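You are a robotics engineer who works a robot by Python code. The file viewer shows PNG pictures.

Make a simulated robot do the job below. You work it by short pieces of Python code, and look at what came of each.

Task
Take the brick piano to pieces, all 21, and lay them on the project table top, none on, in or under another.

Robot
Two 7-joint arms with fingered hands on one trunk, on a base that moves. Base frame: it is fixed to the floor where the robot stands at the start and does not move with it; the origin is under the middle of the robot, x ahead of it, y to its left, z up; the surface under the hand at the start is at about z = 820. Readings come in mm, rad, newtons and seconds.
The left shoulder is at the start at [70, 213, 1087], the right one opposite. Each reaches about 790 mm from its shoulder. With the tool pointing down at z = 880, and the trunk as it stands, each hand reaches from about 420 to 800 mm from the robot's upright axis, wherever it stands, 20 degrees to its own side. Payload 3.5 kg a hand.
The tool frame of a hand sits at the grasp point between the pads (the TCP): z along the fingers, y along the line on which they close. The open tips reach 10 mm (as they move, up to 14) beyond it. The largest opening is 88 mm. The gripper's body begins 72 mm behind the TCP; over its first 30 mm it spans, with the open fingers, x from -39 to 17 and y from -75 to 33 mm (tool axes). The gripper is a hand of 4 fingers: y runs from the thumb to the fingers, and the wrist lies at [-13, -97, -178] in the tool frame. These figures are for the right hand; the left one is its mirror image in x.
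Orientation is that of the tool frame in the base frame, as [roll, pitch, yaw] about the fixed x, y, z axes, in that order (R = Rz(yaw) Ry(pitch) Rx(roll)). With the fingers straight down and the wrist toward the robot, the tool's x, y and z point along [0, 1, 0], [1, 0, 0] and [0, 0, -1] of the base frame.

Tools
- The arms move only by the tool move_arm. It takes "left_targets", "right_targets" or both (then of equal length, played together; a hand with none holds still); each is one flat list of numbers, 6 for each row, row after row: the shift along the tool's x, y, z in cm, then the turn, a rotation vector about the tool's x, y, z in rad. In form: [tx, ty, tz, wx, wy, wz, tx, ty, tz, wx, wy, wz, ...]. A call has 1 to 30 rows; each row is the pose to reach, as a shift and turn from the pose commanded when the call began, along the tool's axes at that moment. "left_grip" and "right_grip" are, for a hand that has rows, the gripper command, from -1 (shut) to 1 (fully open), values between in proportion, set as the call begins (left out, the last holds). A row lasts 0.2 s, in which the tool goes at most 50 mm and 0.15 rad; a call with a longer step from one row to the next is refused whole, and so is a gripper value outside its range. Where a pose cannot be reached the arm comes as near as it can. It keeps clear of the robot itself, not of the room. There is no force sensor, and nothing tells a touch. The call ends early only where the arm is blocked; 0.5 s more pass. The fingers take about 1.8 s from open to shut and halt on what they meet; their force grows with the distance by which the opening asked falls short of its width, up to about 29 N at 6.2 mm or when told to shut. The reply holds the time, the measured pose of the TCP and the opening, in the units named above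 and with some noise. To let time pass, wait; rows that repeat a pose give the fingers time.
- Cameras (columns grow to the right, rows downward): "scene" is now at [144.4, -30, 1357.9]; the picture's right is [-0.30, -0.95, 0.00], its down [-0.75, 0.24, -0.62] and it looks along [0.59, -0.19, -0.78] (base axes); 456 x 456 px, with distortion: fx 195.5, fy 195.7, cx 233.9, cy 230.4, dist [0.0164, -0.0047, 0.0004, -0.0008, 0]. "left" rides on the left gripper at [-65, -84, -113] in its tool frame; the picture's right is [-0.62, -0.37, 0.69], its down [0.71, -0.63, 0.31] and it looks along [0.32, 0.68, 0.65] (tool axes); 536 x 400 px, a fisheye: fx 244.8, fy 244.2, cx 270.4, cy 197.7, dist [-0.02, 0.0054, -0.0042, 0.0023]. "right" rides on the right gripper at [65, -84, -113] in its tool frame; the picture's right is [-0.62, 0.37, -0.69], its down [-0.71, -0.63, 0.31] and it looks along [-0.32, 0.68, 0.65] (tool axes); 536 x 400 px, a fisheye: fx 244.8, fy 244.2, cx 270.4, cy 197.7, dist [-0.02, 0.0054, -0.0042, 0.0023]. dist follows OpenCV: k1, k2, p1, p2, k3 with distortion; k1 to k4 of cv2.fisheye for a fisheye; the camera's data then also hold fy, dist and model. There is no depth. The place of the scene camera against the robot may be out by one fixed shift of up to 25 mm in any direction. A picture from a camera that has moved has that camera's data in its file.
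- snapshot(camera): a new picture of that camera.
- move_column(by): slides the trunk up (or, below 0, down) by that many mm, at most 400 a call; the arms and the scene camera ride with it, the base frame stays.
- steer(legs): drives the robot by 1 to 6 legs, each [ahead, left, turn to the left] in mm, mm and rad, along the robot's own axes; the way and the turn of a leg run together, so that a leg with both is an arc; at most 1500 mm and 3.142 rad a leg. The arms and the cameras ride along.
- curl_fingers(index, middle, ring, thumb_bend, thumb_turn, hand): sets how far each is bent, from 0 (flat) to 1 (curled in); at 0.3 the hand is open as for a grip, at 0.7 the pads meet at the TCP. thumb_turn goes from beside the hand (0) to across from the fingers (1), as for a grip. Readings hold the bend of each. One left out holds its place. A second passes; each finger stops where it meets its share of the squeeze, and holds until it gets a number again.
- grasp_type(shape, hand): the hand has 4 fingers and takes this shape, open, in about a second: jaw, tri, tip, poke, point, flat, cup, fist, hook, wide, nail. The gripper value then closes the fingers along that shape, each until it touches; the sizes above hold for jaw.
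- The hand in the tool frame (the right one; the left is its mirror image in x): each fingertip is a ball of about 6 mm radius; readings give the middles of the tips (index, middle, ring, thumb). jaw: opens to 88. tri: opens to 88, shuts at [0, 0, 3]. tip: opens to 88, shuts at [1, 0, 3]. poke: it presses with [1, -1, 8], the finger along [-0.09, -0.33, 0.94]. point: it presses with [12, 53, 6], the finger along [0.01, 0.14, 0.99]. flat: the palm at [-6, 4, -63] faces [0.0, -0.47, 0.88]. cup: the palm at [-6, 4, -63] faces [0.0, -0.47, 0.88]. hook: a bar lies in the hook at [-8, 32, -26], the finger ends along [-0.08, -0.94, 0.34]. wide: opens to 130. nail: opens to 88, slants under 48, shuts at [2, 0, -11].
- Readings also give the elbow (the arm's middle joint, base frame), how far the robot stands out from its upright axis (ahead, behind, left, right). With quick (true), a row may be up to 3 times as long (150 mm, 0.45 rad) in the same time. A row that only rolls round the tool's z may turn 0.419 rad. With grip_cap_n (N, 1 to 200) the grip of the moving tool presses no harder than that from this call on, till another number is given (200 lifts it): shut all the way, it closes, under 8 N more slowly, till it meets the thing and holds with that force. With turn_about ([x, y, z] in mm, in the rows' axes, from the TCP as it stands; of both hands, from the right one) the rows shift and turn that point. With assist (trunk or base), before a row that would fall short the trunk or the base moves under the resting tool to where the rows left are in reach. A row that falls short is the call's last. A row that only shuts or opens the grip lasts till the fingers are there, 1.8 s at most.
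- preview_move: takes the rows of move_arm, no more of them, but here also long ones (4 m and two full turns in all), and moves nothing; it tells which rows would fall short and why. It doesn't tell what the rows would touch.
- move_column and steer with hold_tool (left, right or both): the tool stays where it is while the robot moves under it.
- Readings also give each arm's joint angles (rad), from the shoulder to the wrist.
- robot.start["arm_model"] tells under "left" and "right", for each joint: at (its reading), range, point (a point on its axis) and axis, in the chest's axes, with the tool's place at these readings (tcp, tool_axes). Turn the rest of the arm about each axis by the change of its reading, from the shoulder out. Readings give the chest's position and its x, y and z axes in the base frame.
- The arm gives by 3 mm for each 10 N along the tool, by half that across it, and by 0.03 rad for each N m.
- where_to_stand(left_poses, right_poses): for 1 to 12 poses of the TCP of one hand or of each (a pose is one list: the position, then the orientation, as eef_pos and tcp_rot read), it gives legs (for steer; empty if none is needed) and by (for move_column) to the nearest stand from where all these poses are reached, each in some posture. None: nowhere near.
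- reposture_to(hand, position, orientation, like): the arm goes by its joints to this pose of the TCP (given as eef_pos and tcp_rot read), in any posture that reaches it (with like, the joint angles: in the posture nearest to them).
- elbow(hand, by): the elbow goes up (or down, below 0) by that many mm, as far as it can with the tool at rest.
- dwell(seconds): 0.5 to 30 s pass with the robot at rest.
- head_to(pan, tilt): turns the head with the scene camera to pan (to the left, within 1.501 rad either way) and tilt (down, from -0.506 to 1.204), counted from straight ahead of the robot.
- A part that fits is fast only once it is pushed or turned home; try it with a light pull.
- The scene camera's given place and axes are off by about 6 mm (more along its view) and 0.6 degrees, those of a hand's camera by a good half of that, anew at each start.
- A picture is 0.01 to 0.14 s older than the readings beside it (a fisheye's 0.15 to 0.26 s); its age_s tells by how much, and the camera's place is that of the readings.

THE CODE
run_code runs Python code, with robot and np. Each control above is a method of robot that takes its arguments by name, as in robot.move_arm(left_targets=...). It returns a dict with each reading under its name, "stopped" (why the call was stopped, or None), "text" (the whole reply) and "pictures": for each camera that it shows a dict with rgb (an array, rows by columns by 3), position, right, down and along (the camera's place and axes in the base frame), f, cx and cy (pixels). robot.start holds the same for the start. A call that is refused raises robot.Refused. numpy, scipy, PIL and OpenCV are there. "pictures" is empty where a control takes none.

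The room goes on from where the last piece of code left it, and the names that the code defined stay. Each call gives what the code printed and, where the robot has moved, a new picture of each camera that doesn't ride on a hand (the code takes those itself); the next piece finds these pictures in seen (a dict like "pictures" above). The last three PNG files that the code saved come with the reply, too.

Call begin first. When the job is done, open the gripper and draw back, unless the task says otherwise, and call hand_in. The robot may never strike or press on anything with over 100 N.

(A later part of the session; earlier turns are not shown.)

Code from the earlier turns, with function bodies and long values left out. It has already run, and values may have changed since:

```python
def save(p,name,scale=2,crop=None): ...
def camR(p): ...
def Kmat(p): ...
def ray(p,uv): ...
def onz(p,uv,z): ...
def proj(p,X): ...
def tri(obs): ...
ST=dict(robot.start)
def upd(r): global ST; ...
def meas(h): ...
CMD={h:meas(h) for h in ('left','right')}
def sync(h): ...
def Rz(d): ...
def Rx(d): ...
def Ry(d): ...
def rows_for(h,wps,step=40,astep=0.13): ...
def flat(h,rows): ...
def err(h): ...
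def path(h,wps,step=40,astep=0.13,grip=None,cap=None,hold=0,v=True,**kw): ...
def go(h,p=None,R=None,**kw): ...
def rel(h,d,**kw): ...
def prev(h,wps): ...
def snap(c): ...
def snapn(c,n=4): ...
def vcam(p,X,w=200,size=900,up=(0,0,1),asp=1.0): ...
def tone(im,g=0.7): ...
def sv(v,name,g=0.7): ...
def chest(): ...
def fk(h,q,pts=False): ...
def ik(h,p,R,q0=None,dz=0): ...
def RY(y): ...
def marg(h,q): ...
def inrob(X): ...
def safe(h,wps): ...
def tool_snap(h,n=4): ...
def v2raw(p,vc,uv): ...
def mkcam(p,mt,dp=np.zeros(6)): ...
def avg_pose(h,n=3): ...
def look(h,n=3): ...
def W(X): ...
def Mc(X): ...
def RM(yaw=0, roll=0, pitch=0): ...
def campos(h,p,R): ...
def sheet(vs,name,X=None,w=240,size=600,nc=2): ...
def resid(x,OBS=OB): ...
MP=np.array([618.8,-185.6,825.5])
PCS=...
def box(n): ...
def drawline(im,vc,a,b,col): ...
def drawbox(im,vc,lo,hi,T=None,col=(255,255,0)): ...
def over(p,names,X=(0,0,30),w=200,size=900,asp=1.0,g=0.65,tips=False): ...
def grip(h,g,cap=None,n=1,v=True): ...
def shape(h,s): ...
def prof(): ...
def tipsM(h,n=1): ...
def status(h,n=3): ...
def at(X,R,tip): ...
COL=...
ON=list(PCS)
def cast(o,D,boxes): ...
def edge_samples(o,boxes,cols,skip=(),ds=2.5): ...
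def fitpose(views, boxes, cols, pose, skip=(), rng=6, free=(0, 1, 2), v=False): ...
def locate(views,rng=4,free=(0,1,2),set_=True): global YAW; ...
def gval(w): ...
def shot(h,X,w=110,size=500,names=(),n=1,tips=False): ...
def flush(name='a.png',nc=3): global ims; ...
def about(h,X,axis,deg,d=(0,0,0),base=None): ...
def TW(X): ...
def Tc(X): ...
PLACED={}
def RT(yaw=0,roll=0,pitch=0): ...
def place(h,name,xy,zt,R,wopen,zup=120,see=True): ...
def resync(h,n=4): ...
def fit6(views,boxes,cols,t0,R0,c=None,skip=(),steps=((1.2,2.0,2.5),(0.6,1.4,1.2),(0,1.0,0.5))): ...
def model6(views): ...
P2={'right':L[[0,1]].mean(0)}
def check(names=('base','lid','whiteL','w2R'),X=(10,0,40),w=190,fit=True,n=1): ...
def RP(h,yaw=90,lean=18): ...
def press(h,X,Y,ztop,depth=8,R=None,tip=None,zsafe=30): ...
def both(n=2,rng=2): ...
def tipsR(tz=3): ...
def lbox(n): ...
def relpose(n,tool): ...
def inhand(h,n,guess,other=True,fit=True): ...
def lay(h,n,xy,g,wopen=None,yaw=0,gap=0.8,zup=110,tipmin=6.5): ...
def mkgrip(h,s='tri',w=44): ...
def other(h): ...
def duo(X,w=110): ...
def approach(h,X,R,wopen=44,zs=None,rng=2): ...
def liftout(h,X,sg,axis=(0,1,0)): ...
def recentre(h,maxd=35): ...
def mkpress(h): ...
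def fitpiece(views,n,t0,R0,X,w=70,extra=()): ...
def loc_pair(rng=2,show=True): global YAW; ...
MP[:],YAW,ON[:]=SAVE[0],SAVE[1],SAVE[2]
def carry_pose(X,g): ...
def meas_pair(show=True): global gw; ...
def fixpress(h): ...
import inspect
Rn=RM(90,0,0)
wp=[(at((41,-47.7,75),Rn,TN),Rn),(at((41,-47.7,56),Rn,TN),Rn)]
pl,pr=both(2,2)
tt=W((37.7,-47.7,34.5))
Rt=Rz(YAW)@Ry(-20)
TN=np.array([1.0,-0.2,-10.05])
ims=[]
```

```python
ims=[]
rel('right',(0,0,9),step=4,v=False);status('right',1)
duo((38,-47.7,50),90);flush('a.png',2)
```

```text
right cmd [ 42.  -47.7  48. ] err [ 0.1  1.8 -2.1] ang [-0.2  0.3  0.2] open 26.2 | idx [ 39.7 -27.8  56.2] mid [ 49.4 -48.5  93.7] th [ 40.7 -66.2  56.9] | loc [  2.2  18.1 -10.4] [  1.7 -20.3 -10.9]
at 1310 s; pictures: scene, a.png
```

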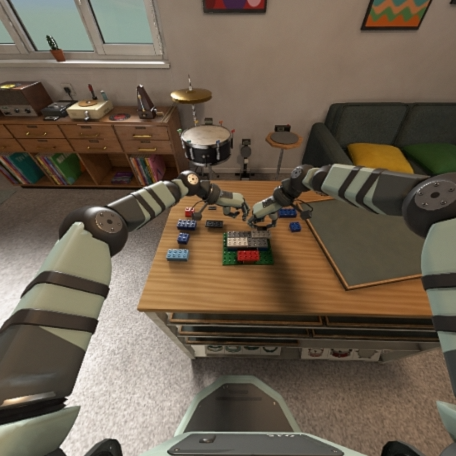

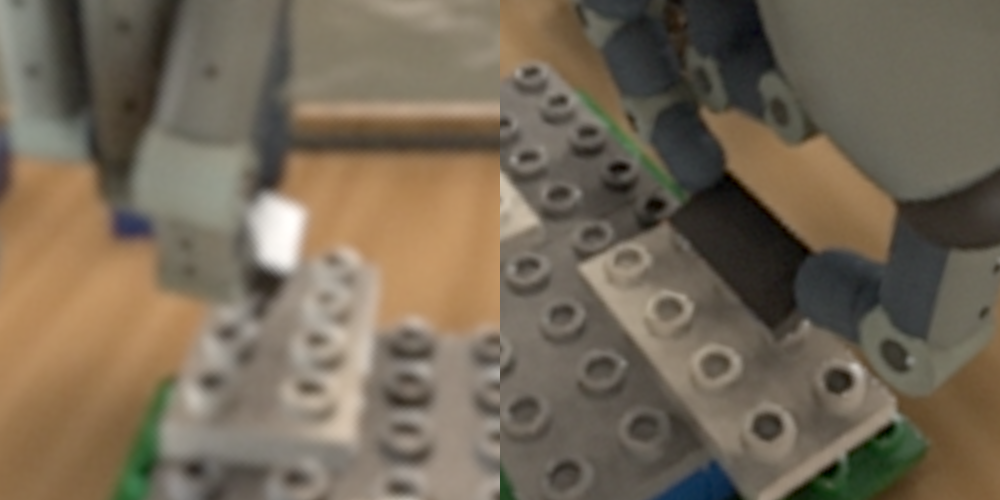

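```python
ims=[]
xy=(135,-55)
p0,R0=CMD['right']
tipw=p0+R0@TN
pa=TW((*xy,0));pa[2]=tipw[2];pb=TW((*xy,18))
wp=[(pa-R0@TN,R0),(pb-R0@TN,R0)]
safe('right',wp+[(TW((*xy,9))-R0@TN,R0)]);path('right',wp,step=12,v=False);resync('right',3)
print(ST['right_opening'])
go('right',TW((*xy,9.5))-R0@TN,R0,step=3,v=False);status('right',1)
shot('right',Mc(TW((*xy,5))),100)
grip('right',gval(44),n=2)
rel('right',(0,0,30),step=8,v=False)
shot('right',Mc(TW((*xy,5))),100);PLACED['tileR']=xy
flush('a.png',2)
```

```text
right hand would fall short: row 1, 2, 3 (row 1: the arm is stretched; short by 55.0 mm and 0.0 rad; no clear posture reaches the last pose from here; it does with the base 100.0 mm ahead and 0.0 to the left and the trunk moved by -150.0; with assist the robot looks for a place from which the rows are in reach)
right fingertips at the last pose, as now bent (base frame): [[759.0, -211.0, 830.0], [771.0, -229.0, 867.0], [785.0, -230.0, 873.0], [766.0, -249.0, 830.0]]
Traceback (most recent call last):
  File "code109", line 7, in <module>
    safe('right',wp+[(TW((*xy,9))-R0@TN,R0)]);path('right',wp,step=12,v=False);resync('right',3)
    ~~~~^^^^^^^^^^^^^^^^^^^^^^^^^^^^^^^^^^^^^
  File "code10", line 6, in safe
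    print(t); raise RuntimeError('reach')
              ^^^^^^^^^^^^^^^^^^^^^^^^^^^
RuntimeError: reach
at 1310 s; pictures: scene
```

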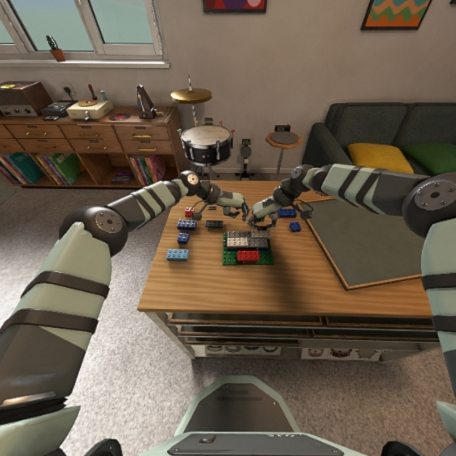

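```python
ims=[]
xy=(135,-60)
p0,R0=CMD['right'];R1=RM(0)
tipw=p0+R0@TN
pm=W((60,-75,62))
pa=TW((*xy,0));pa[2]=tipw[2];pb=TW((*xy,18))
wp=[(pm-RM(45)@TN,RM(45)),(pa-R1@TN,R1),(pb-R1@TN,R1)]
safe('right',wp+[(TW((*xy,9))-R1@TN,R1)]);path('right',wp,step=12,astep=0.08,v=False);resync('right',3)
print(ST['right_opening'])
go('right',TW((*xy,9.5))-R1@TN,R1,step=3,v=False);status('right',1)
shot('right',Mc(TW((*xy,5))),100)
grip('right',gval(44),n=2)
rel('right',(0,0,30),step=8,v=False)
shot('right',Mc(TW((*xy,5))),100);PLACED['tileR']=xy
flush('a.png',2)
```

```text
25.3
right cmd [152.9 -64.3  -6.9] err [ 0.9 -0.2  0.8] ang [ 0.4 -0.5  0.2] open 24.8 | idx [173.8 -63.3   3.9] mid [150.5 -71.8  41.6] th [133.8 -62.3   5.5] | loc [ 1.2 20.1 -9.8] [  2.3 -19.9 -11.8]
right grip 0.0 open 44.1 tips [[1.1, 28.1, -10.0], [-6.9, -2.7, -39.0], [-21.4, -6.4, -47.1], [-0.4, -29.2, -10.6]] bend [0.57, 0.93, 0.95, 0.38, 1.0] None
at 1322 s; pictures: scene, a.png
```

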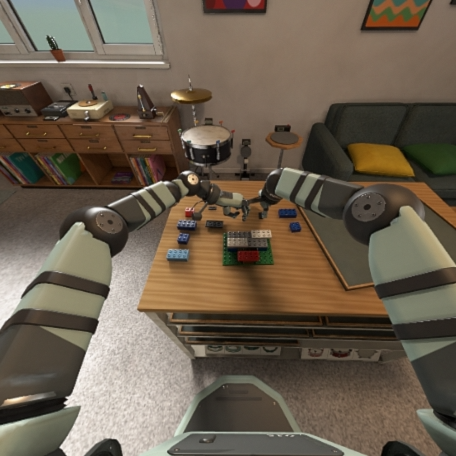

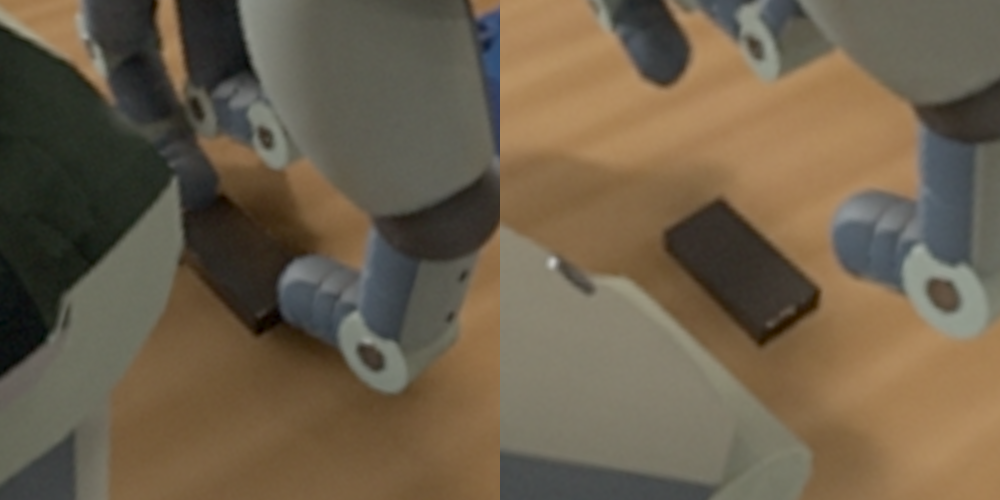

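```python
ims=[]
go('right',W((120,-95,85)),RM(0,10),step=20)
shape('right','tip');upd(robot.dwell(seconds=1));grip('right',gval(46),cap=200,n=2)
Rw=RM(0,14,0)
go('right',at((31.8,-72,75),Rw,(0,0,3)),Rw,step=20)
print(Mc(CMD['left'][0]),P2['left'],ST['left_fingertips'])
pl,pr=both(2,2)
for p in (pl,pr): ims.append(over(p,ON,(20,-40,25),160,600,tips=False))
flush('a.png',2)
```

```text
right at [ 734.4 -271.1  911.1] err [-0.5 -0.  -0.4] [-1.1 -0.1 -0.8] open 44.1 t 1323.6
right tip 79.0 [[0.2, 46.8, 3.2], [-6.9, -2.7, -39.0], [-21.2, -5.9, -45.7], [0.3, -49.4, 1.4]] [0.32, 0.93, 0.95, 0.34, 0.99]
right grip 0.045454545454545414 open 45.7 tips [[0.8, 28.9, 3.0], [-6.9, -2.7, -39.0], [-21.2, -5.9, -45.7], [0.0, -30.1, 2.6]] bend [0.49, 0.93, 0.95, 0.48, 1.0] None
right at [ 642.7 -260.1  903.9] err [-1.7  1.4 -0.5] [-1.  -0.4 -1. ] open 45.7 t 1329.0
[77.7 18.7 58.1] [1.6 7.9 2.8] [[-5.0, 8.1, 3.5], [9.3, 7.4, 3.4], [21.3, -6.1, -45.9], [-4.9, -2.0, -34.8]]
model moved [0.8 0.3 0. ] yaw 0.20 score 0.47 pose [603.36, -193.67, 8.34, 826.5]
at 1331 s; pictures: scene, a.png
```

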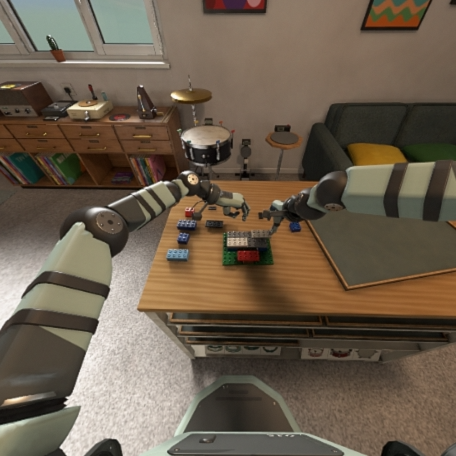

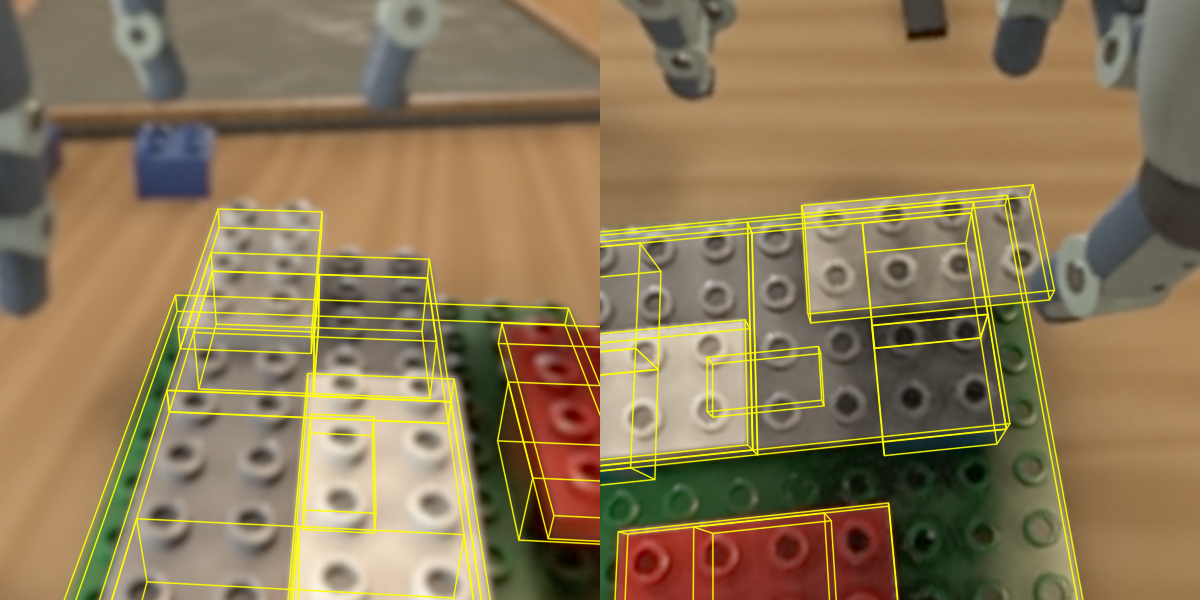

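```python
ims=[]
Rw=RM(0,22,0)
go('right',at((31.8,-100,70),Rw,(0,0,3)),Rw,step=20)
press('left',-2,-39.75,28.64,depth=7,R=RM(-90,-27))
pl,pr=both(2,3)
wp=[(at((31.8,-86,50),Rw,(0,0,3)),Rw),(at((31.8,-77,36),Rw,(0,0,3)),Rw),(at((31.8,-73.5,28.6),Rw,(0,0,3)),Rw)]
print(prev('right',wp)[:400])
for p in (pl,pr): ims.append(over(p,ON,(20,-50,30),160,600,tips=False))
flush('a.png',2)
```

```text
right at [ 648.1 -287.8  899.3] err [-1.4  1.3  0. ] [-0.7 -0.2 -0.6] open 45.7 t 1332.0
left cmd [ -3.6 -31.4  27.5] err [ 1.  -1.1  7.8] ang [-0.9 -0.9 -0.1] open 24.2 | idx [ -7.2 -41.4  36.7] mid [  5.5 -40.7  35.3] th [ -7.9 -14.4  65. ] | loc [-4.6  8.6  2.9] [ -4.9  -2.  -34.8]
model moved [ 0.1 -0.3  0. ] yaw 0.01 score 0.29 pose [603.54, -193.9, 8.34, 826.5]
every row is in reach
right fingertips at the last pose, as now bent (base frame): [[673.0, -257.0, 854.0], [645.0, -283.0, 892.0], [644.0, -299.0, 892.0], [615.0, -265.0, 854.0]]
at 1340 s; pictures: scene, a.png
```

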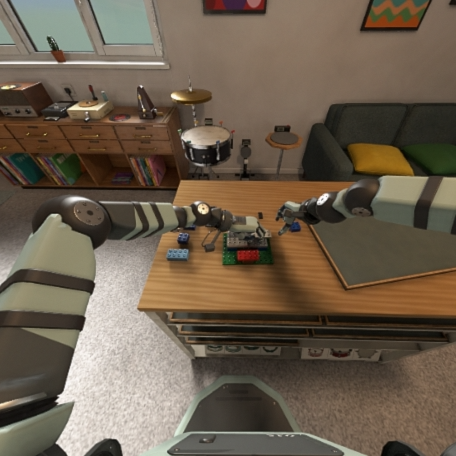

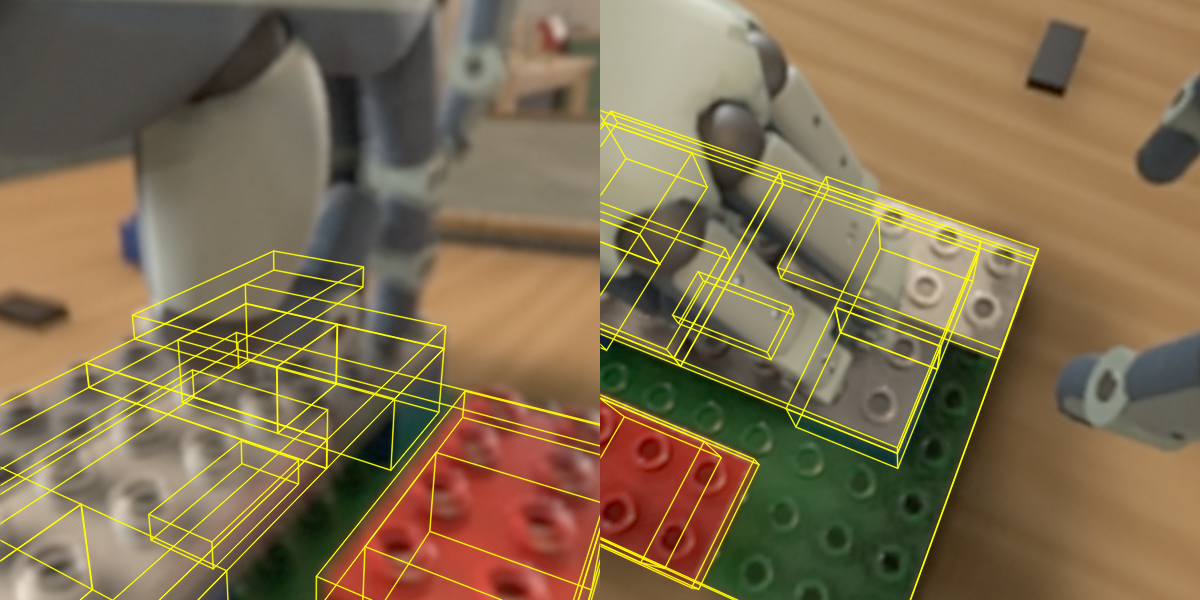

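```python
ims=[]
path('right',wp[:2],step=8,v=False);resync('right',3)
Xg=np.array([31.8,-73.5,28.6])
go('right',at(Xg,Rw,(0,0,3)),Rw,step=4,v=False)
grip('right',gval(38),n=2)
E,T,L=status('right',2)
c=(T[0]+T[3])/2;print(c,'dz idx-th',T[0,2]-T[3,2])
shot('right',(31,-65,28),90)
flush('a.png',1)
```

```text
right grip -0.13636363636363635 open 38.3 tips [[-0.2, 24.9, 3.2], [-6.1, -2.7, -39.3], [-21.2, -5.9, -45.7], [-1.2, -25.7, 3.1]] bend [0.53, 0.93, 0.95, 0.53, 1.0] None
right cmd [ 31.8 -74.6  31.4] err [0.8 0.2 0.2] ang [-0.2 -0.1 -0.2] open 38.3 | idx [ 57.5 -73.5  28.5] mid [ 29.8 -94.7  65.8] th [  7.2 -72.9  28.8] | loc [-0.2 24.9  3.2] [  0.3 -25.4   3. ]
[ 32.4 -73.2  28.7] dz idx-th -0.2967971364467985
at 1347 s; pictures: scene, a.png
```

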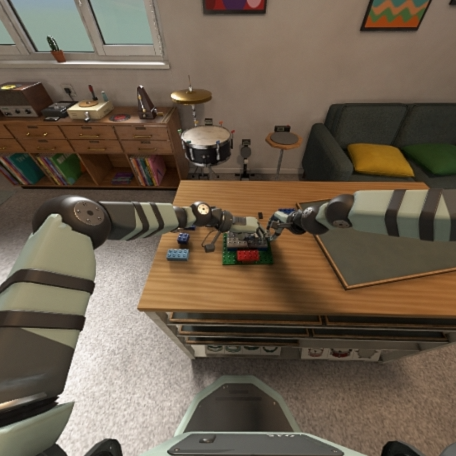

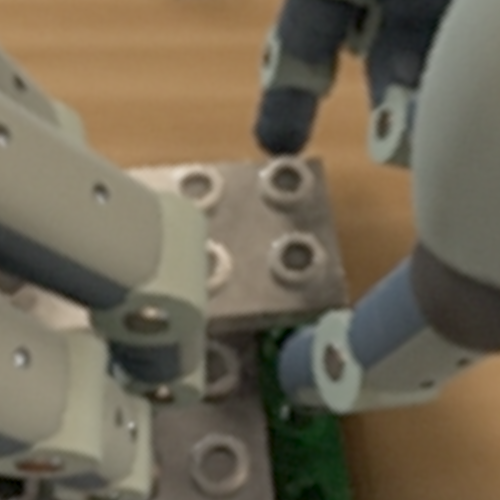

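```python
ims=[]
rel('right',Rz(YAW)@np.array([-0.5,0.5,-0.9]),v=False)
grip('right',-1,cap=18,n=1);E0,T,L=status('right',2)
b0=CMD['right'];tool0=avg_pose('right',2)
shot('right',(31,-60,28),90)
for a in (2,4,6,8):
    go('right',*about('right',(31.8,-15.9,25.44),(1,0,0),-a,base=b0),step=1.5,astep=0.03,v=False);E,T,L=status('right',1)
    if ST['right_opening']<22: print('slipped');break
shot('right',(31,-60,28),90)
flush('a.png',2)
```

```text
right grip -1 open 26.0 tips [[0.4, 18.2, 3.0], [-7.1, -3.1, -43.8], [-20.0, -5.2, -49.3], [-0.5, -20.2, 1.9]] bend [0.58, 0.96, 0.98, 0.58, 1.0] None
right cmd [ 31.3 -74.1  30.5] err [ 0.6 -0.9 -0.3] ang [-0.3 -0.  -0.5] open 26.3 | idx [ 50.7 -70.   28.6] mid [ 29.3 -98.8  72. ] th [ 12.6 -72.6  29.3] | loc [ 4.2 18.8  3.3] [  1.8 -19.3   1.6]
right cmd [ 31.3 -73.9  32.5] err [-0.5 -0.2 -3. ] ang [-0.1  0.1  0. ] open 26.3 | idx [ 51.5 -68.9  26.4] mid [ 29.4 -96.8  72.2] th [ 11.9 -70.   29.9] | loc [ 3.9 20.7  4.7] [  4.  -18.9   1.1]
right cmd [ 31.3 -73.6  34.5] err [-0.6 -0.4 -3.1] ang [ 0.2  0.1 -0. ] open 26.1 | idx [ 49.8 -66.4  29.7] mid [ 29.3 -95.4  74.8] th [ 11.4 -68.4  30.6] | loc [ 6.8 19.1  4. ] [  5.1 -19.3   2.5]
right cmd [ 31.3 -73.3  36.5] err [ 0.5  0.6 -2.9] ang [-0.2  0.1  0.1] open 22.7 | idx [ 49.6 -72.8  30.6] mid [ 30.5 -92.3  77.8] th [ 12.7 -66.5  32.4] | loc [-0.9 17.8  2.8] [  5.7 -19.1   2.9]
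right cmd [ 31.3 -72.9  38.5] err [ 0.4 -0.2  1.3] ang [-0.1 -0.2 -0. ] open 23.1 | idx [ 50.9 -73.8  37.2] mid [ 30.  -91.2  84.7] th [ 13.1 -69.2  37.6] | loc [-1.3 19.2  2.4] [  3.2 -18.6   3. ]
at 1358 s; pictures: scene, a.png
```

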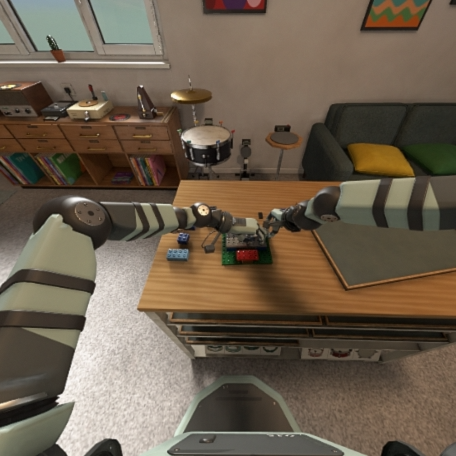

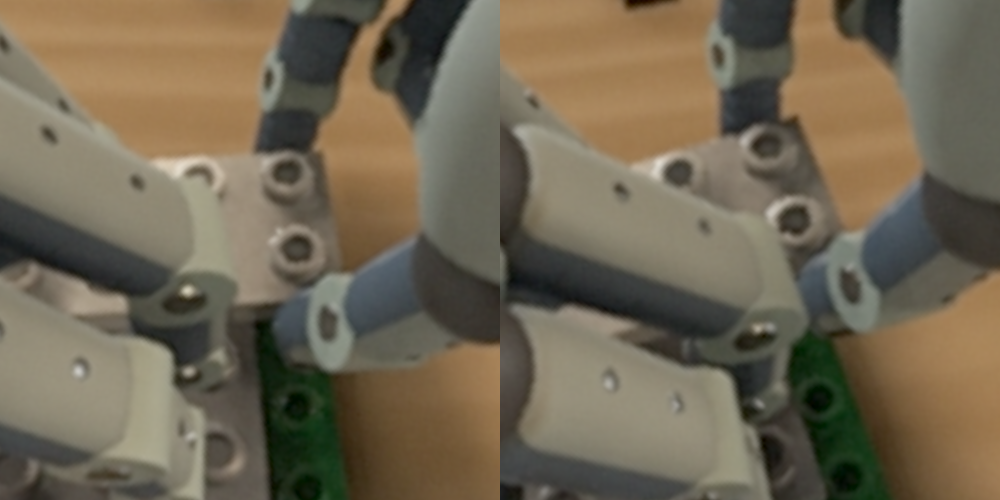

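```python
ims=[]
pr=look('right',3);pl=look('left',2)
ims.append(over(pr,(),(28,-50,30),120,700,tips=False));ims.append(over(pl,(),(28,-50,30),120,700,tips=False))
status('left',1);status('right',2)
flush('a.png',2)
```

```text
left cmd [ -3.8 -31.2  27.5] err [-0.1  1.7  1.5] ang [-0.3 -0.3  0. ] open 25.0 | idx [-10.3 -38.6  29.2] mid [  2.9 -39.6  31.8] th [ -8.9 -11.7  59. ] | loc [-6.4  8.2  4. ] [ -4.9  -2.  -34.8]
right cmd [ 31.3 -72.9  38.5] err [ 1.3 -1.9 -0.1] ang [-0.2 -0.3 -0.2] open 0.0 | idx [ 28.5 -71.5  38.9] mid [ 34.  -92.1  80.6] th [ 38.8 -79.5  37.9] | loc [ 3.2 -4.1  0.3] [-4.8  6.2 -0.6]
at 1363 s; pictures: scene, a.png
```

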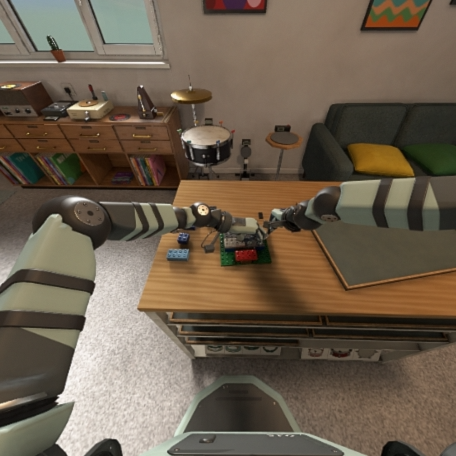

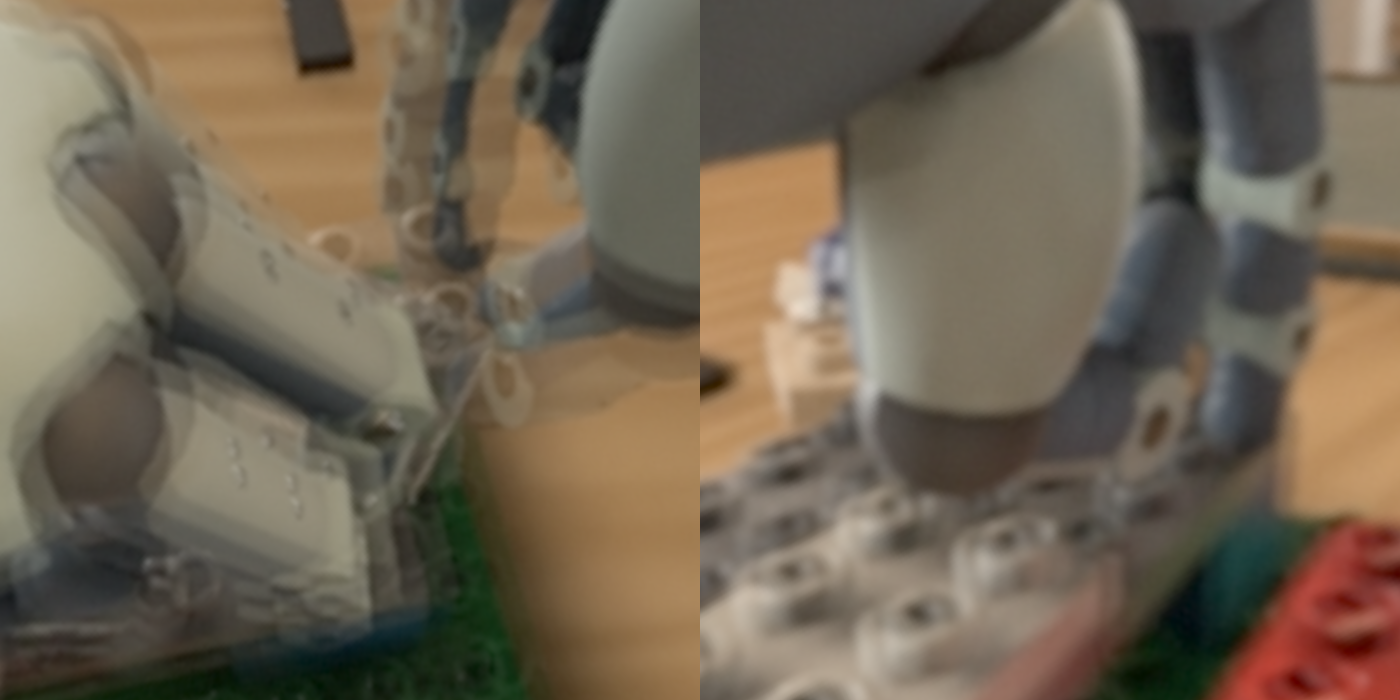

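```python
ims=[]
rel('right',Rz(YAW)@np.array([0,-12,30]),step=8,v=False)
grip('right',gval(44),cap=200,n=2)
rel('left',(0,0,12),step=4,v=False);rel('left',Rz(YAW)@np.array([0,10,25]),step=10,v=False)
go('left',at((45,15,70),RM(-90,-20),P2['left']),RM(-90,-20),step=15,v=False)
pl=look('left',2);pr=look('right',2)
ims.append(over(pl,ON,(20,-20,30),200,700,tips=False));ims.append(over(pr,ON,(20,-20,30),200,700,tips=False))
flush('a.png',2)
```

```text
right grip 0.0 open 43.4 tips [[0.9, 27.9, 3.3], [-7.9, -2.6, -39.8], [-21.0, -6.1, -45.9], [-0.1, -29.3, 2.7]] bend [0.5, 0.93, 0.95, 0.51, 1.0] None
at 1372 s; pictures: scene, a.png
```

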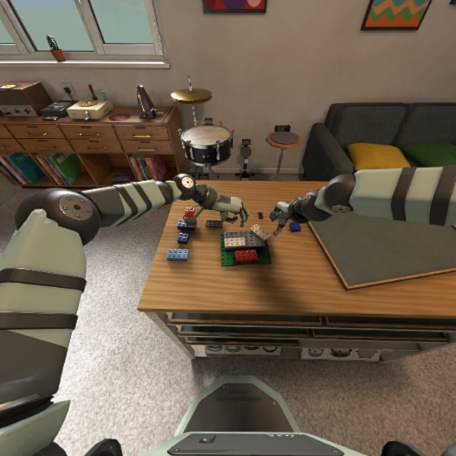

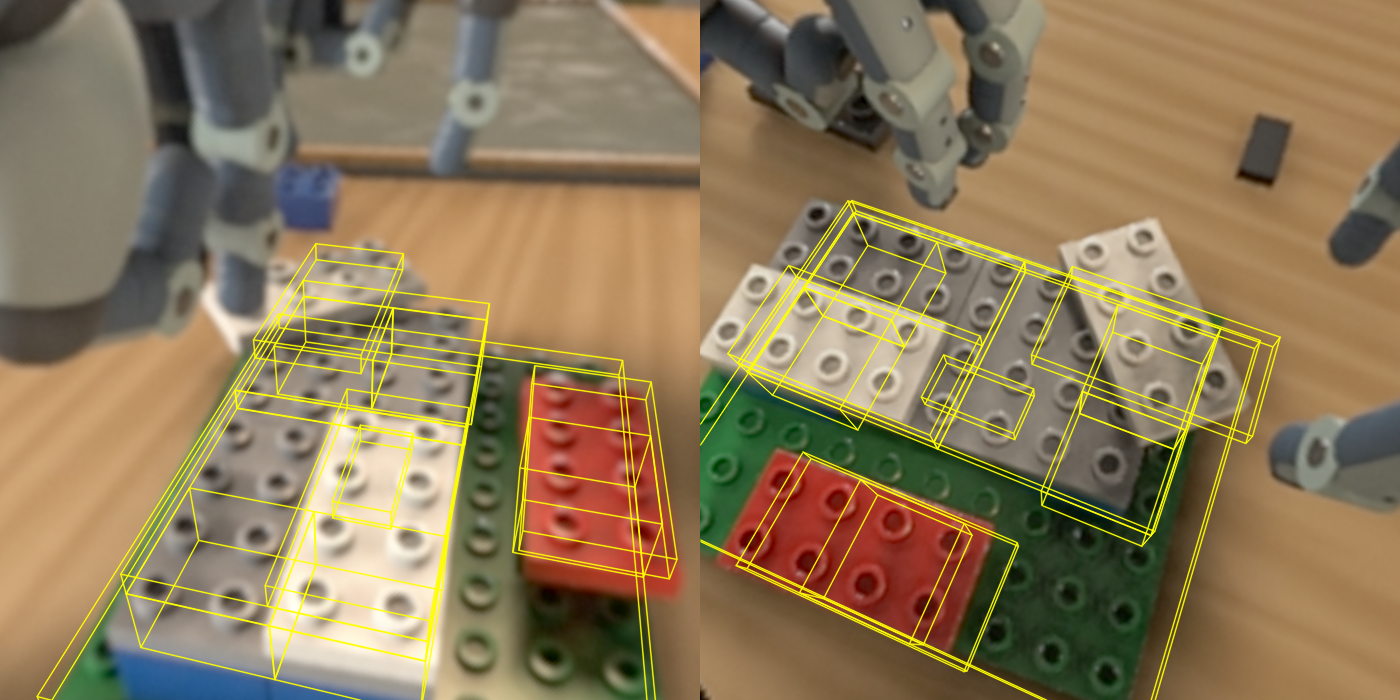

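```python
ims=[]
ON.remove('whiteR')
MP[:]=W((1,9,0))
locate([pl,pr],4);locate([pl,pr],1.5)
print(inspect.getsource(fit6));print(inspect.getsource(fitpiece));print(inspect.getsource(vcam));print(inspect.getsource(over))
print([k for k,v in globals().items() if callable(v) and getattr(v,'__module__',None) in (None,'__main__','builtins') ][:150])
ims.append(over(pl,ON,(30,-50,30),130,700,tips=False));ims.append(over(pr,ON,(30,-50,30),130,700,tips=False))
flush('a.png',2)
```

```text
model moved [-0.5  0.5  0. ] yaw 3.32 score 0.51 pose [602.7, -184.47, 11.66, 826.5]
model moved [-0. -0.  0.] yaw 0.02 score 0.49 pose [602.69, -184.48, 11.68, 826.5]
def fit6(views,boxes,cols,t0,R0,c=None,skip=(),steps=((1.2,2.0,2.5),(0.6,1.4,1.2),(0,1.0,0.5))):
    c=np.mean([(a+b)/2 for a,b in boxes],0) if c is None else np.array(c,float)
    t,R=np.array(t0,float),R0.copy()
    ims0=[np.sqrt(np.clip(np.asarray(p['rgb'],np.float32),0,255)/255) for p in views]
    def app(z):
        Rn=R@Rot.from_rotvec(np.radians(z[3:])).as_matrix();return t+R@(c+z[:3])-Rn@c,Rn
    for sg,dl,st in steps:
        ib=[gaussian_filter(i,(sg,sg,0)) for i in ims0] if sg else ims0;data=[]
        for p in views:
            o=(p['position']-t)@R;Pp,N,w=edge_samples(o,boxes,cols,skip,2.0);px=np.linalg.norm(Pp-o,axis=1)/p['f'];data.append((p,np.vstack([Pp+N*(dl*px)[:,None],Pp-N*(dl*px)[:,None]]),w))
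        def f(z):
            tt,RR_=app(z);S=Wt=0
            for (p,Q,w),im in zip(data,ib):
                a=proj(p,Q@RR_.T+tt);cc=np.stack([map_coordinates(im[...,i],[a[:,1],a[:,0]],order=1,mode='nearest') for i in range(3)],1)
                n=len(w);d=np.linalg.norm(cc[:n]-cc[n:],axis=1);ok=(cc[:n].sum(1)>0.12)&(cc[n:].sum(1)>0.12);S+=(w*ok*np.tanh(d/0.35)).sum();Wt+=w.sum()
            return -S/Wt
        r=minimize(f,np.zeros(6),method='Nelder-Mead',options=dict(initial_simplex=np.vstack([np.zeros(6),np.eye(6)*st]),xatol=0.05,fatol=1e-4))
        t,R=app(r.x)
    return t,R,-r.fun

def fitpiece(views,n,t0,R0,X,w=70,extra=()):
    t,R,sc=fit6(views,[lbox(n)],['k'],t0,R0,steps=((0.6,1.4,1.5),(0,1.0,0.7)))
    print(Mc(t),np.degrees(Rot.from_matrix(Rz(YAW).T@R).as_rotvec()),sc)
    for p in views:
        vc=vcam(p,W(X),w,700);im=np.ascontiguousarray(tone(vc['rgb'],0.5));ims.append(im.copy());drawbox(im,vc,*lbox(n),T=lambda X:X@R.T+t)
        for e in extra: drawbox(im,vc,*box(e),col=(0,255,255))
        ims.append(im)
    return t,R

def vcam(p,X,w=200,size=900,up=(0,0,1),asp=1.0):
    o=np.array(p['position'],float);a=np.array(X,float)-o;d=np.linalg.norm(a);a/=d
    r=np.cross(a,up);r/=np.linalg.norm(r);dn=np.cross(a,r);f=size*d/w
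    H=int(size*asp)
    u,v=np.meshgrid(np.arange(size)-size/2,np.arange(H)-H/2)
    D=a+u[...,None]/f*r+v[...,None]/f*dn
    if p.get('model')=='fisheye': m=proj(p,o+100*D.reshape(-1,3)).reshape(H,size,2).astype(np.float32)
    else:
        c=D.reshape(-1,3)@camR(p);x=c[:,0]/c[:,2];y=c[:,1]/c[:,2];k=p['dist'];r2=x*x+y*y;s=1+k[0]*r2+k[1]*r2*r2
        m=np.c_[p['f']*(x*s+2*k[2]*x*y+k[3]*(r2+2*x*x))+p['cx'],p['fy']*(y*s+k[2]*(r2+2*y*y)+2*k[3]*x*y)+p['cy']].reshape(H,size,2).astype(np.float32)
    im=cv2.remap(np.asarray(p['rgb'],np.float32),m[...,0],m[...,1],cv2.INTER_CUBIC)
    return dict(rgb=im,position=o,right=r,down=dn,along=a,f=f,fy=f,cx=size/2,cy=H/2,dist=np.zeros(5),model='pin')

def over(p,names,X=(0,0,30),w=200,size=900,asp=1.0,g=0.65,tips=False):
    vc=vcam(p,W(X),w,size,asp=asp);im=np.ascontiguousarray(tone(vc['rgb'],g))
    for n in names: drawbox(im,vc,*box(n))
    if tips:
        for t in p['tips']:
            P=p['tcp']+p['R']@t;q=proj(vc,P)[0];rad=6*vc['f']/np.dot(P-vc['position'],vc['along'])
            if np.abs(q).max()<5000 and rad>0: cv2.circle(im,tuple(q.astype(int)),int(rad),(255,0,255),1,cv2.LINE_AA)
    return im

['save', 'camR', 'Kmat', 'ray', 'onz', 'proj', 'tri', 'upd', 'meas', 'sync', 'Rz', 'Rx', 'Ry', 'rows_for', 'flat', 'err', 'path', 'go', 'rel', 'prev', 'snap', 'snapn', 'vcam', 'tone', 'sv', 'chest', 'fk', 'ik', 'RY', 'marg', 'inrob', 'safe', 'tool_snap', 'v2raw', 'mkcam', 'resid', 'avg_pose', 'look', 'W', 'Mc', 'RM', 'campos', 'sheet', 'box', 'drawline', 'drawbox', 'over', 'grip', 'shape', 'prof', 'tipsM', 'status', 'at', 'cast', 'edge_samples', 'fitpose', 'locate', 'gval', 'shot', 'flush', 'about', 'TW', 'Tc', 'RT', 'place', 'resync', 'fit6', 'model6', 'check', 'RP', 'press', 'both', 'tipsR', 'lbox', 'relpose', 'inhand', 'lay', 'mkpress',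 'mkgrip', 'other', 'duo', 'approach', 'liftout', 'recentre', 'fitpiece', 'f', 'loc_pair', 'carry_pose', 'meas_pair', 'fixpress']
at 1372 s; pictures: a.png
```

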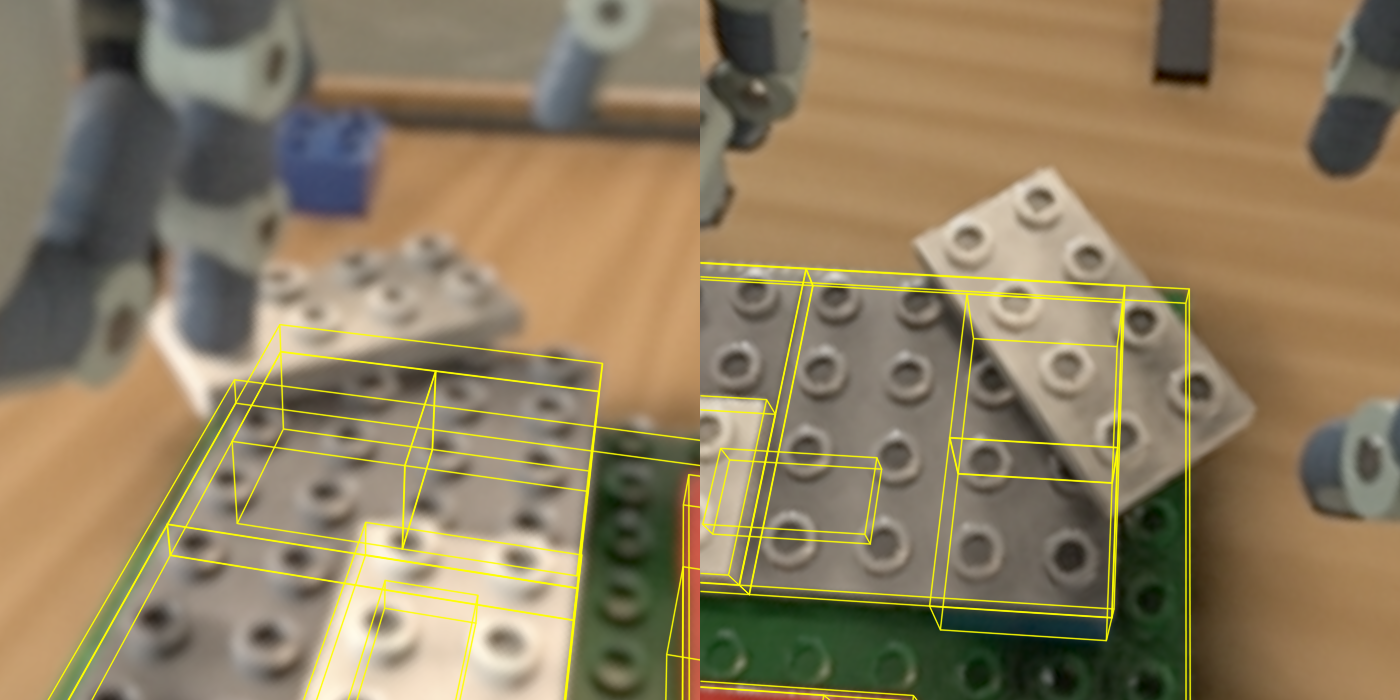

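```python
ims=[]
vc=vcam(pr,W((30,-50,30)),130,700)
cs=np.array([Mc(onz(vc,(u-700,v),MP[2]+35)) for u,v in ((914,243),(1052,167),(1256,408),(1118,503))]);print(cs)
c=cs.mean(0);d=(cs[0]+cs[1])/2-(cs[2]+cs[3])/2;ang=np.degrees(np.arctan2(d[1],d[0]))-90;print(c,ang)
t,R=fitpiece([pl,pr],'whiteR',W((c[0],c[1],28.64)),Rz(YAW+ang),(30,-50,30),110)
ims=[ims[1],ims[3]];flush('a.png',2)
```

```text
[[ 48.8 -22.8  35. ]
 [ 68.6 -47.9  35. ]
 [ 18.2 -86.8  35. ]
 [ -0.7 -63.3  35. ]]
[ 33.7 -55.2  35. ] -51.52684876244906
[ 33.5 -55.   28.7] [  2.9   0.4 -51.3] 0.5133072065332887
at 1372 s; pictures: a.png
```

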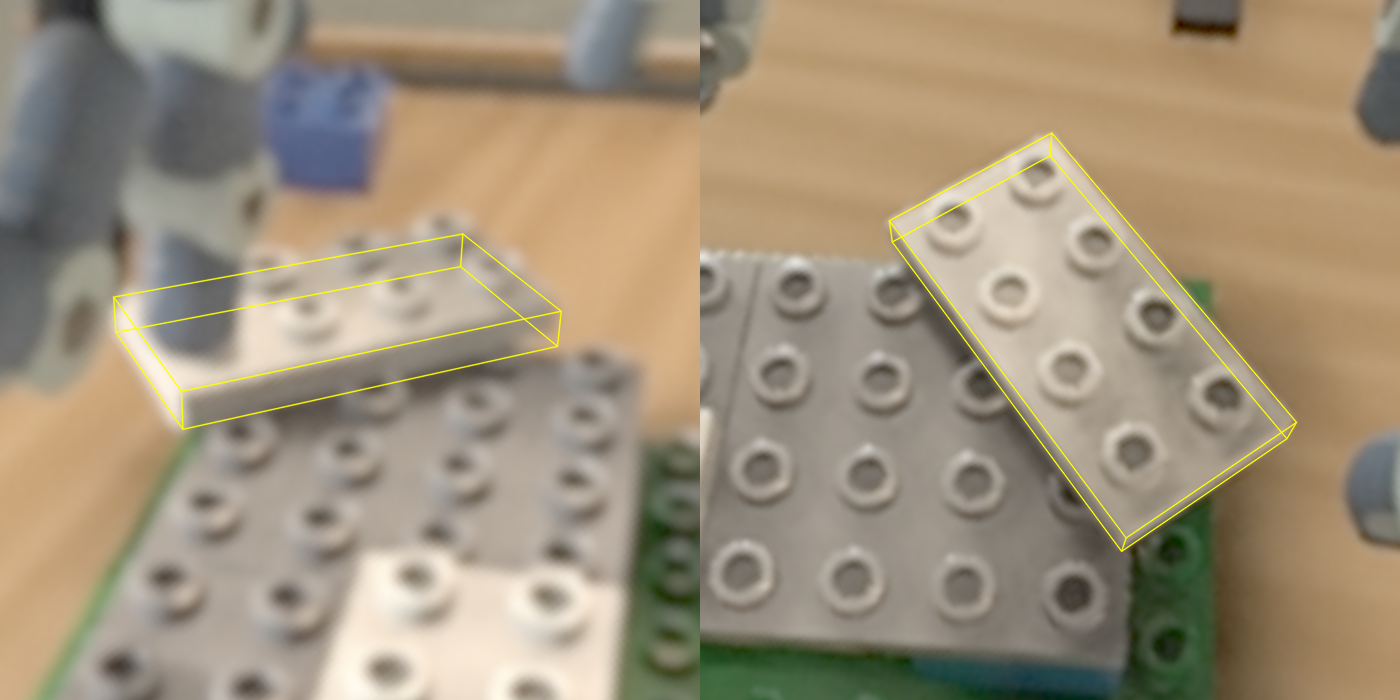

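```python
ims=[]
go('left',at((75,55,70),RM(-90,-20),P2['left']),RM(-90,-20),step=15,v=False)
mkgrip('right','tri',76)
T=np.array(ST['right_fingertips']);tip=np.array([(T[0,0]+T[1,0])/4+T[3,0]/2,0,3]);print(tip)
Rw=RM(38.7)
Xg=np.array([33.5,-55,31.9])
wp=[(at(Xg+[0,0,45],Rw,tip),Rw),(at(Xg+[0,0,16],Rw,tip),Rw)]
safe('right',wp+[(at(Xg,Rw,tip),Rw)]);path('right',wp,step=15,v=False);resync('right',3)
go('right',at(Xg,Rw,tip),Rw,step=4,v=False);status('right',2)
duo(Xg,120);flush('a.png',2)
```

```text
right tri 81.1 [[6.7, 50.5, 1.4], [-7.3, 43.6, 4.6], [-21.0, -6.1, -45.9], [0.0, -50.0, 1.1]] [0.3, 0.36, 0.95, 0.33, 0.97]
right grip 0.7272727272727273 open 75.3 tips [[6.7, 42.1, 3.7], [-7.6, 43.8, 4.1], [-21.0, -5.3, -47.4], [0.0, -43.6, 2.6]] bend [0.36, 0.36, 0.95, 0.36, 0.98] None
[-0.2  0.   3. ]
right cmd [ 33.4 -54.8  34.9] err [-1.4 -0.9  0.7] ang [-0.1  0.1 -0.1] open 75.3 | idx [ 61.7 -22.6  32.5] mid [ 71.  -34.4  31.4] th [ -2.6 -83.2  33.2] | loc [ 7.4 43.9  3. ] [  0.1 -44.1   2.5]
at 1384 s; pictures: scene, a.png
```

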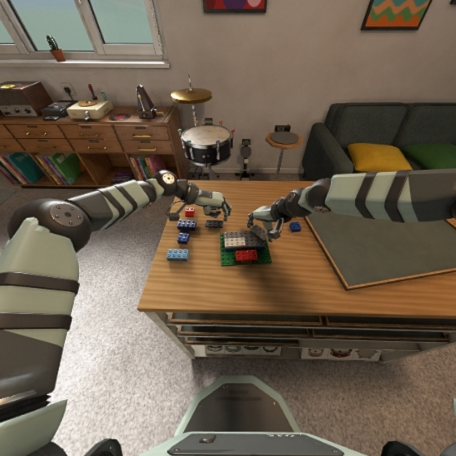

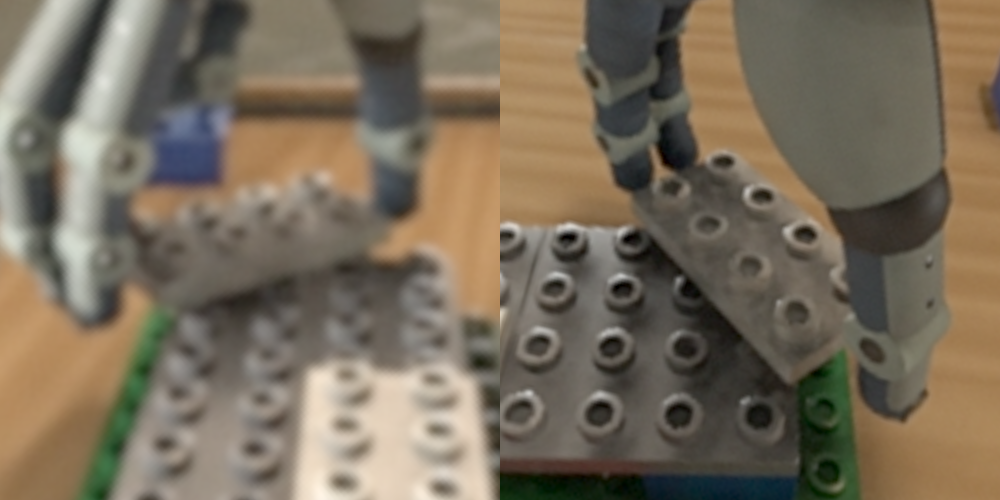

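```python
ims=[]
go('right',at(Xg+[1,0.6,-1.0],Rw,tip),Rw,step=4,v=False)
grip('right',gval(55),cap=6,n=4);status('right',2)
tool0=avg_pose('right',1)
duo(Xg,120)
rel('right',(0,0,10),step=4,v=False);status('right',1)
duo(Xg,120);flush('a.png',2)
gW=(tool0[1].T@(t-tool0[0]),tool0[1].T@R)
```

```text
right grip 0.25 open 58.3 tips [[7.8, 35.1, 4.0], [-8.0, 34.6, 3.0], [-21.1, -5.9, -53.3], [0.1, -36.6, 2.6]] bend [0.44, 0.43, 1.0, 0.43, 0.99] None
right cmd [ 34.4 -54.2  33.9] err [-1.1  1.3 -0.4] ang [-0.1  0.1 -0.1] open 58.3 | idx [ 55.9 -25.   29.4] mid [ 65.3 -37.6  30.4] th [  4.6 -75.7  31. ] | loc [ 7.8 35.1  4. ] [  0.1 -36.6   2.6]
right cmd [ 34.4 -54.2  43.9] err [-0.3  0.9 -0.8] ang [-0.1  0.1 -0.1] open 58.3 | idx [ 56.6 -25.3  39. ] mid [ 66.1 -38.   40. ] th [  5.3 -76.1  40.6] | loc [ 7.8 35.1  4. ] [  0.1 -36.6   2.6]
at 1392 s; pictures: scene, a.png
```

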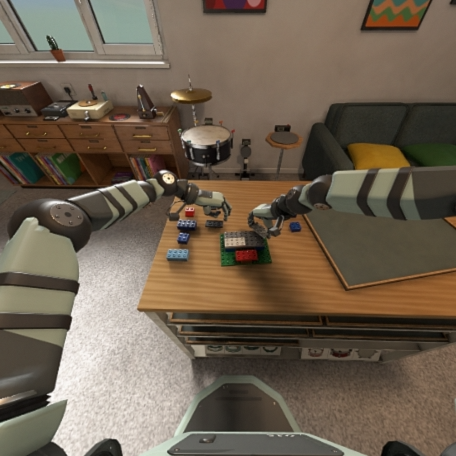

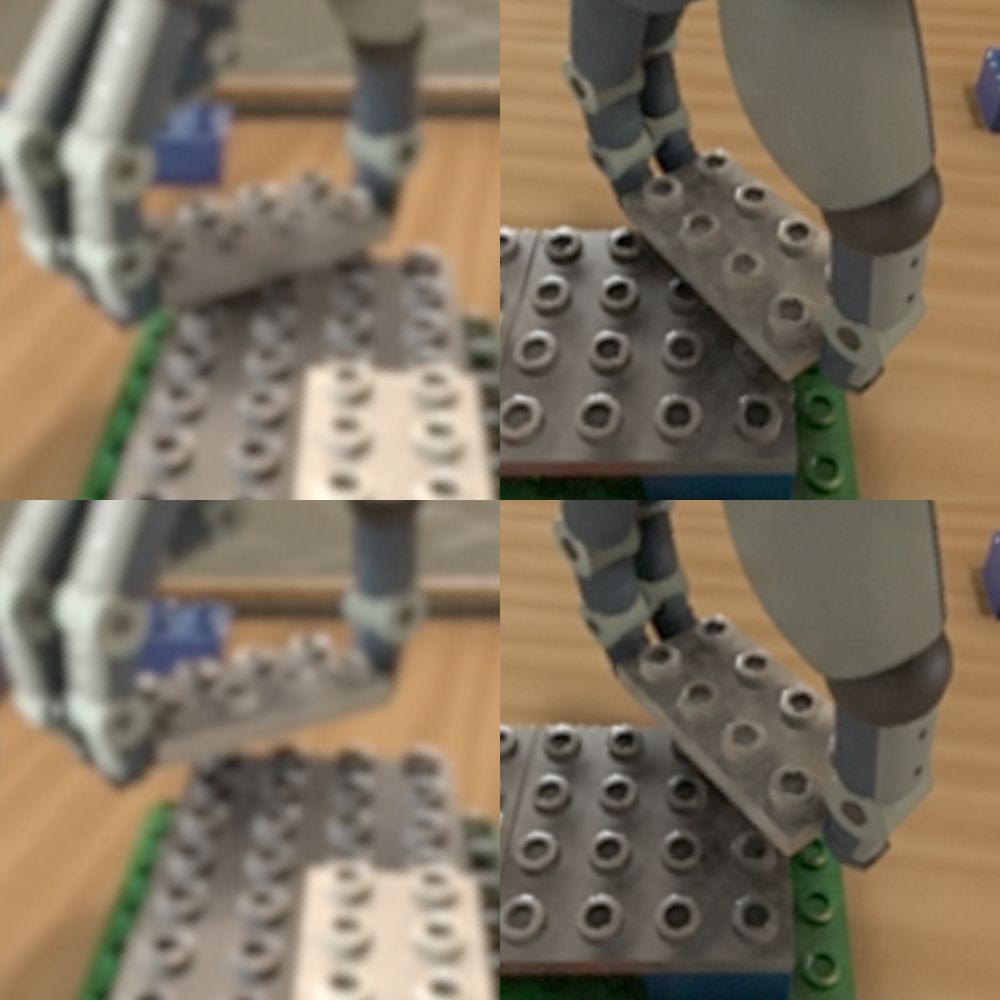

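```python
ims=[]
lay('right','whiteR',(0,-180),gW,wopen=76,yaw=-46,zup=60,tipmin=7.5)
flush('a.png',2)
```

```text
tip height -0.2
at 1401 s; pictures: scene, a.png
```

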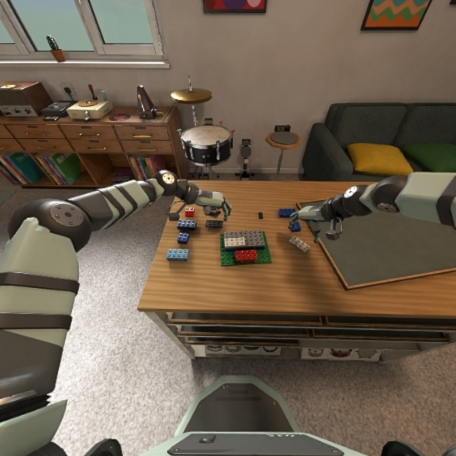

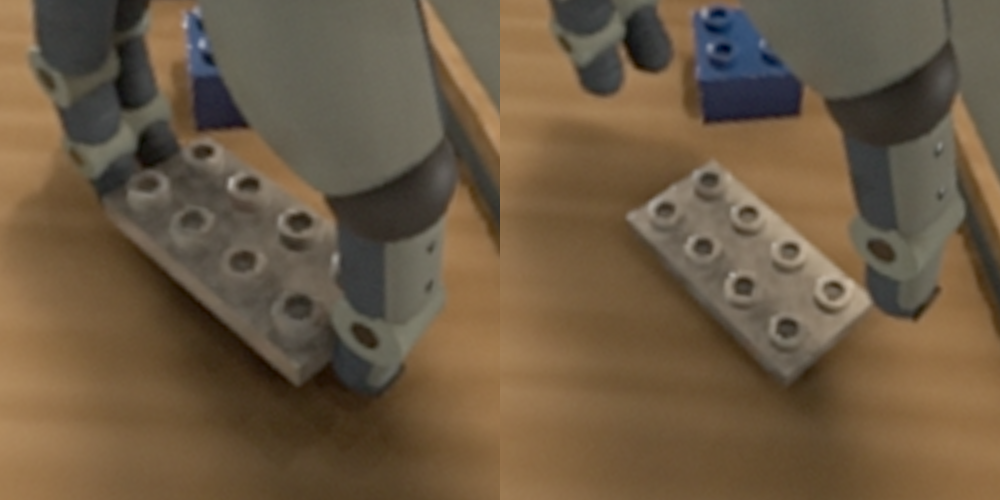

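```python
ims=[]
Rs=RM(90,0)
Xs=np.array([-47.7,0,22.3])
wp=[(W((-20,-120,90)),RM(60)),(at(Xs+[0,-10,60],Rs,(0,0,3)),Rs)]
safe('right',wp+[(at(Xs,Rs,(0,0,3)),Rs)]);path('right',wp,step=25,v=False,grip=gval(78),cap=200)
P2['left']=fixpress('left')
pl,pr=both(2,2)
press('left',32,39.75,28.64,depth=7,R=RM(-90,-20))
pl,pr=both(2,2)
for p in (pl,pr): ims.append(over(p,ON,(-20,10,22),170,600,tips=False))
flush('a.png',2)
```

```text
model moved [-0.7 -1.5  0. ] yaw 0.05 score 0.40 pose [602.28, -186.13, 11.73, 826.5]
left cmd [29.9 48.3 29.3] err [ 1.4 -1.5  7.4] ang [-0.4 -0.4  0. ] open 24.1 | idx [26.4 38.2 35.9] mid [39.  38.9 36.3] th [26.2 60.7 68.6] | loc [-4.9  7.7  3.7] [ -4.9  -2.  -34.8]
model moved [0.3 1.  0. ] yaw -0.10 score 0.37 pose [602.39, -185.09, 11.63, 826.5]
at 1415 s; pictures: scene, a.png
```

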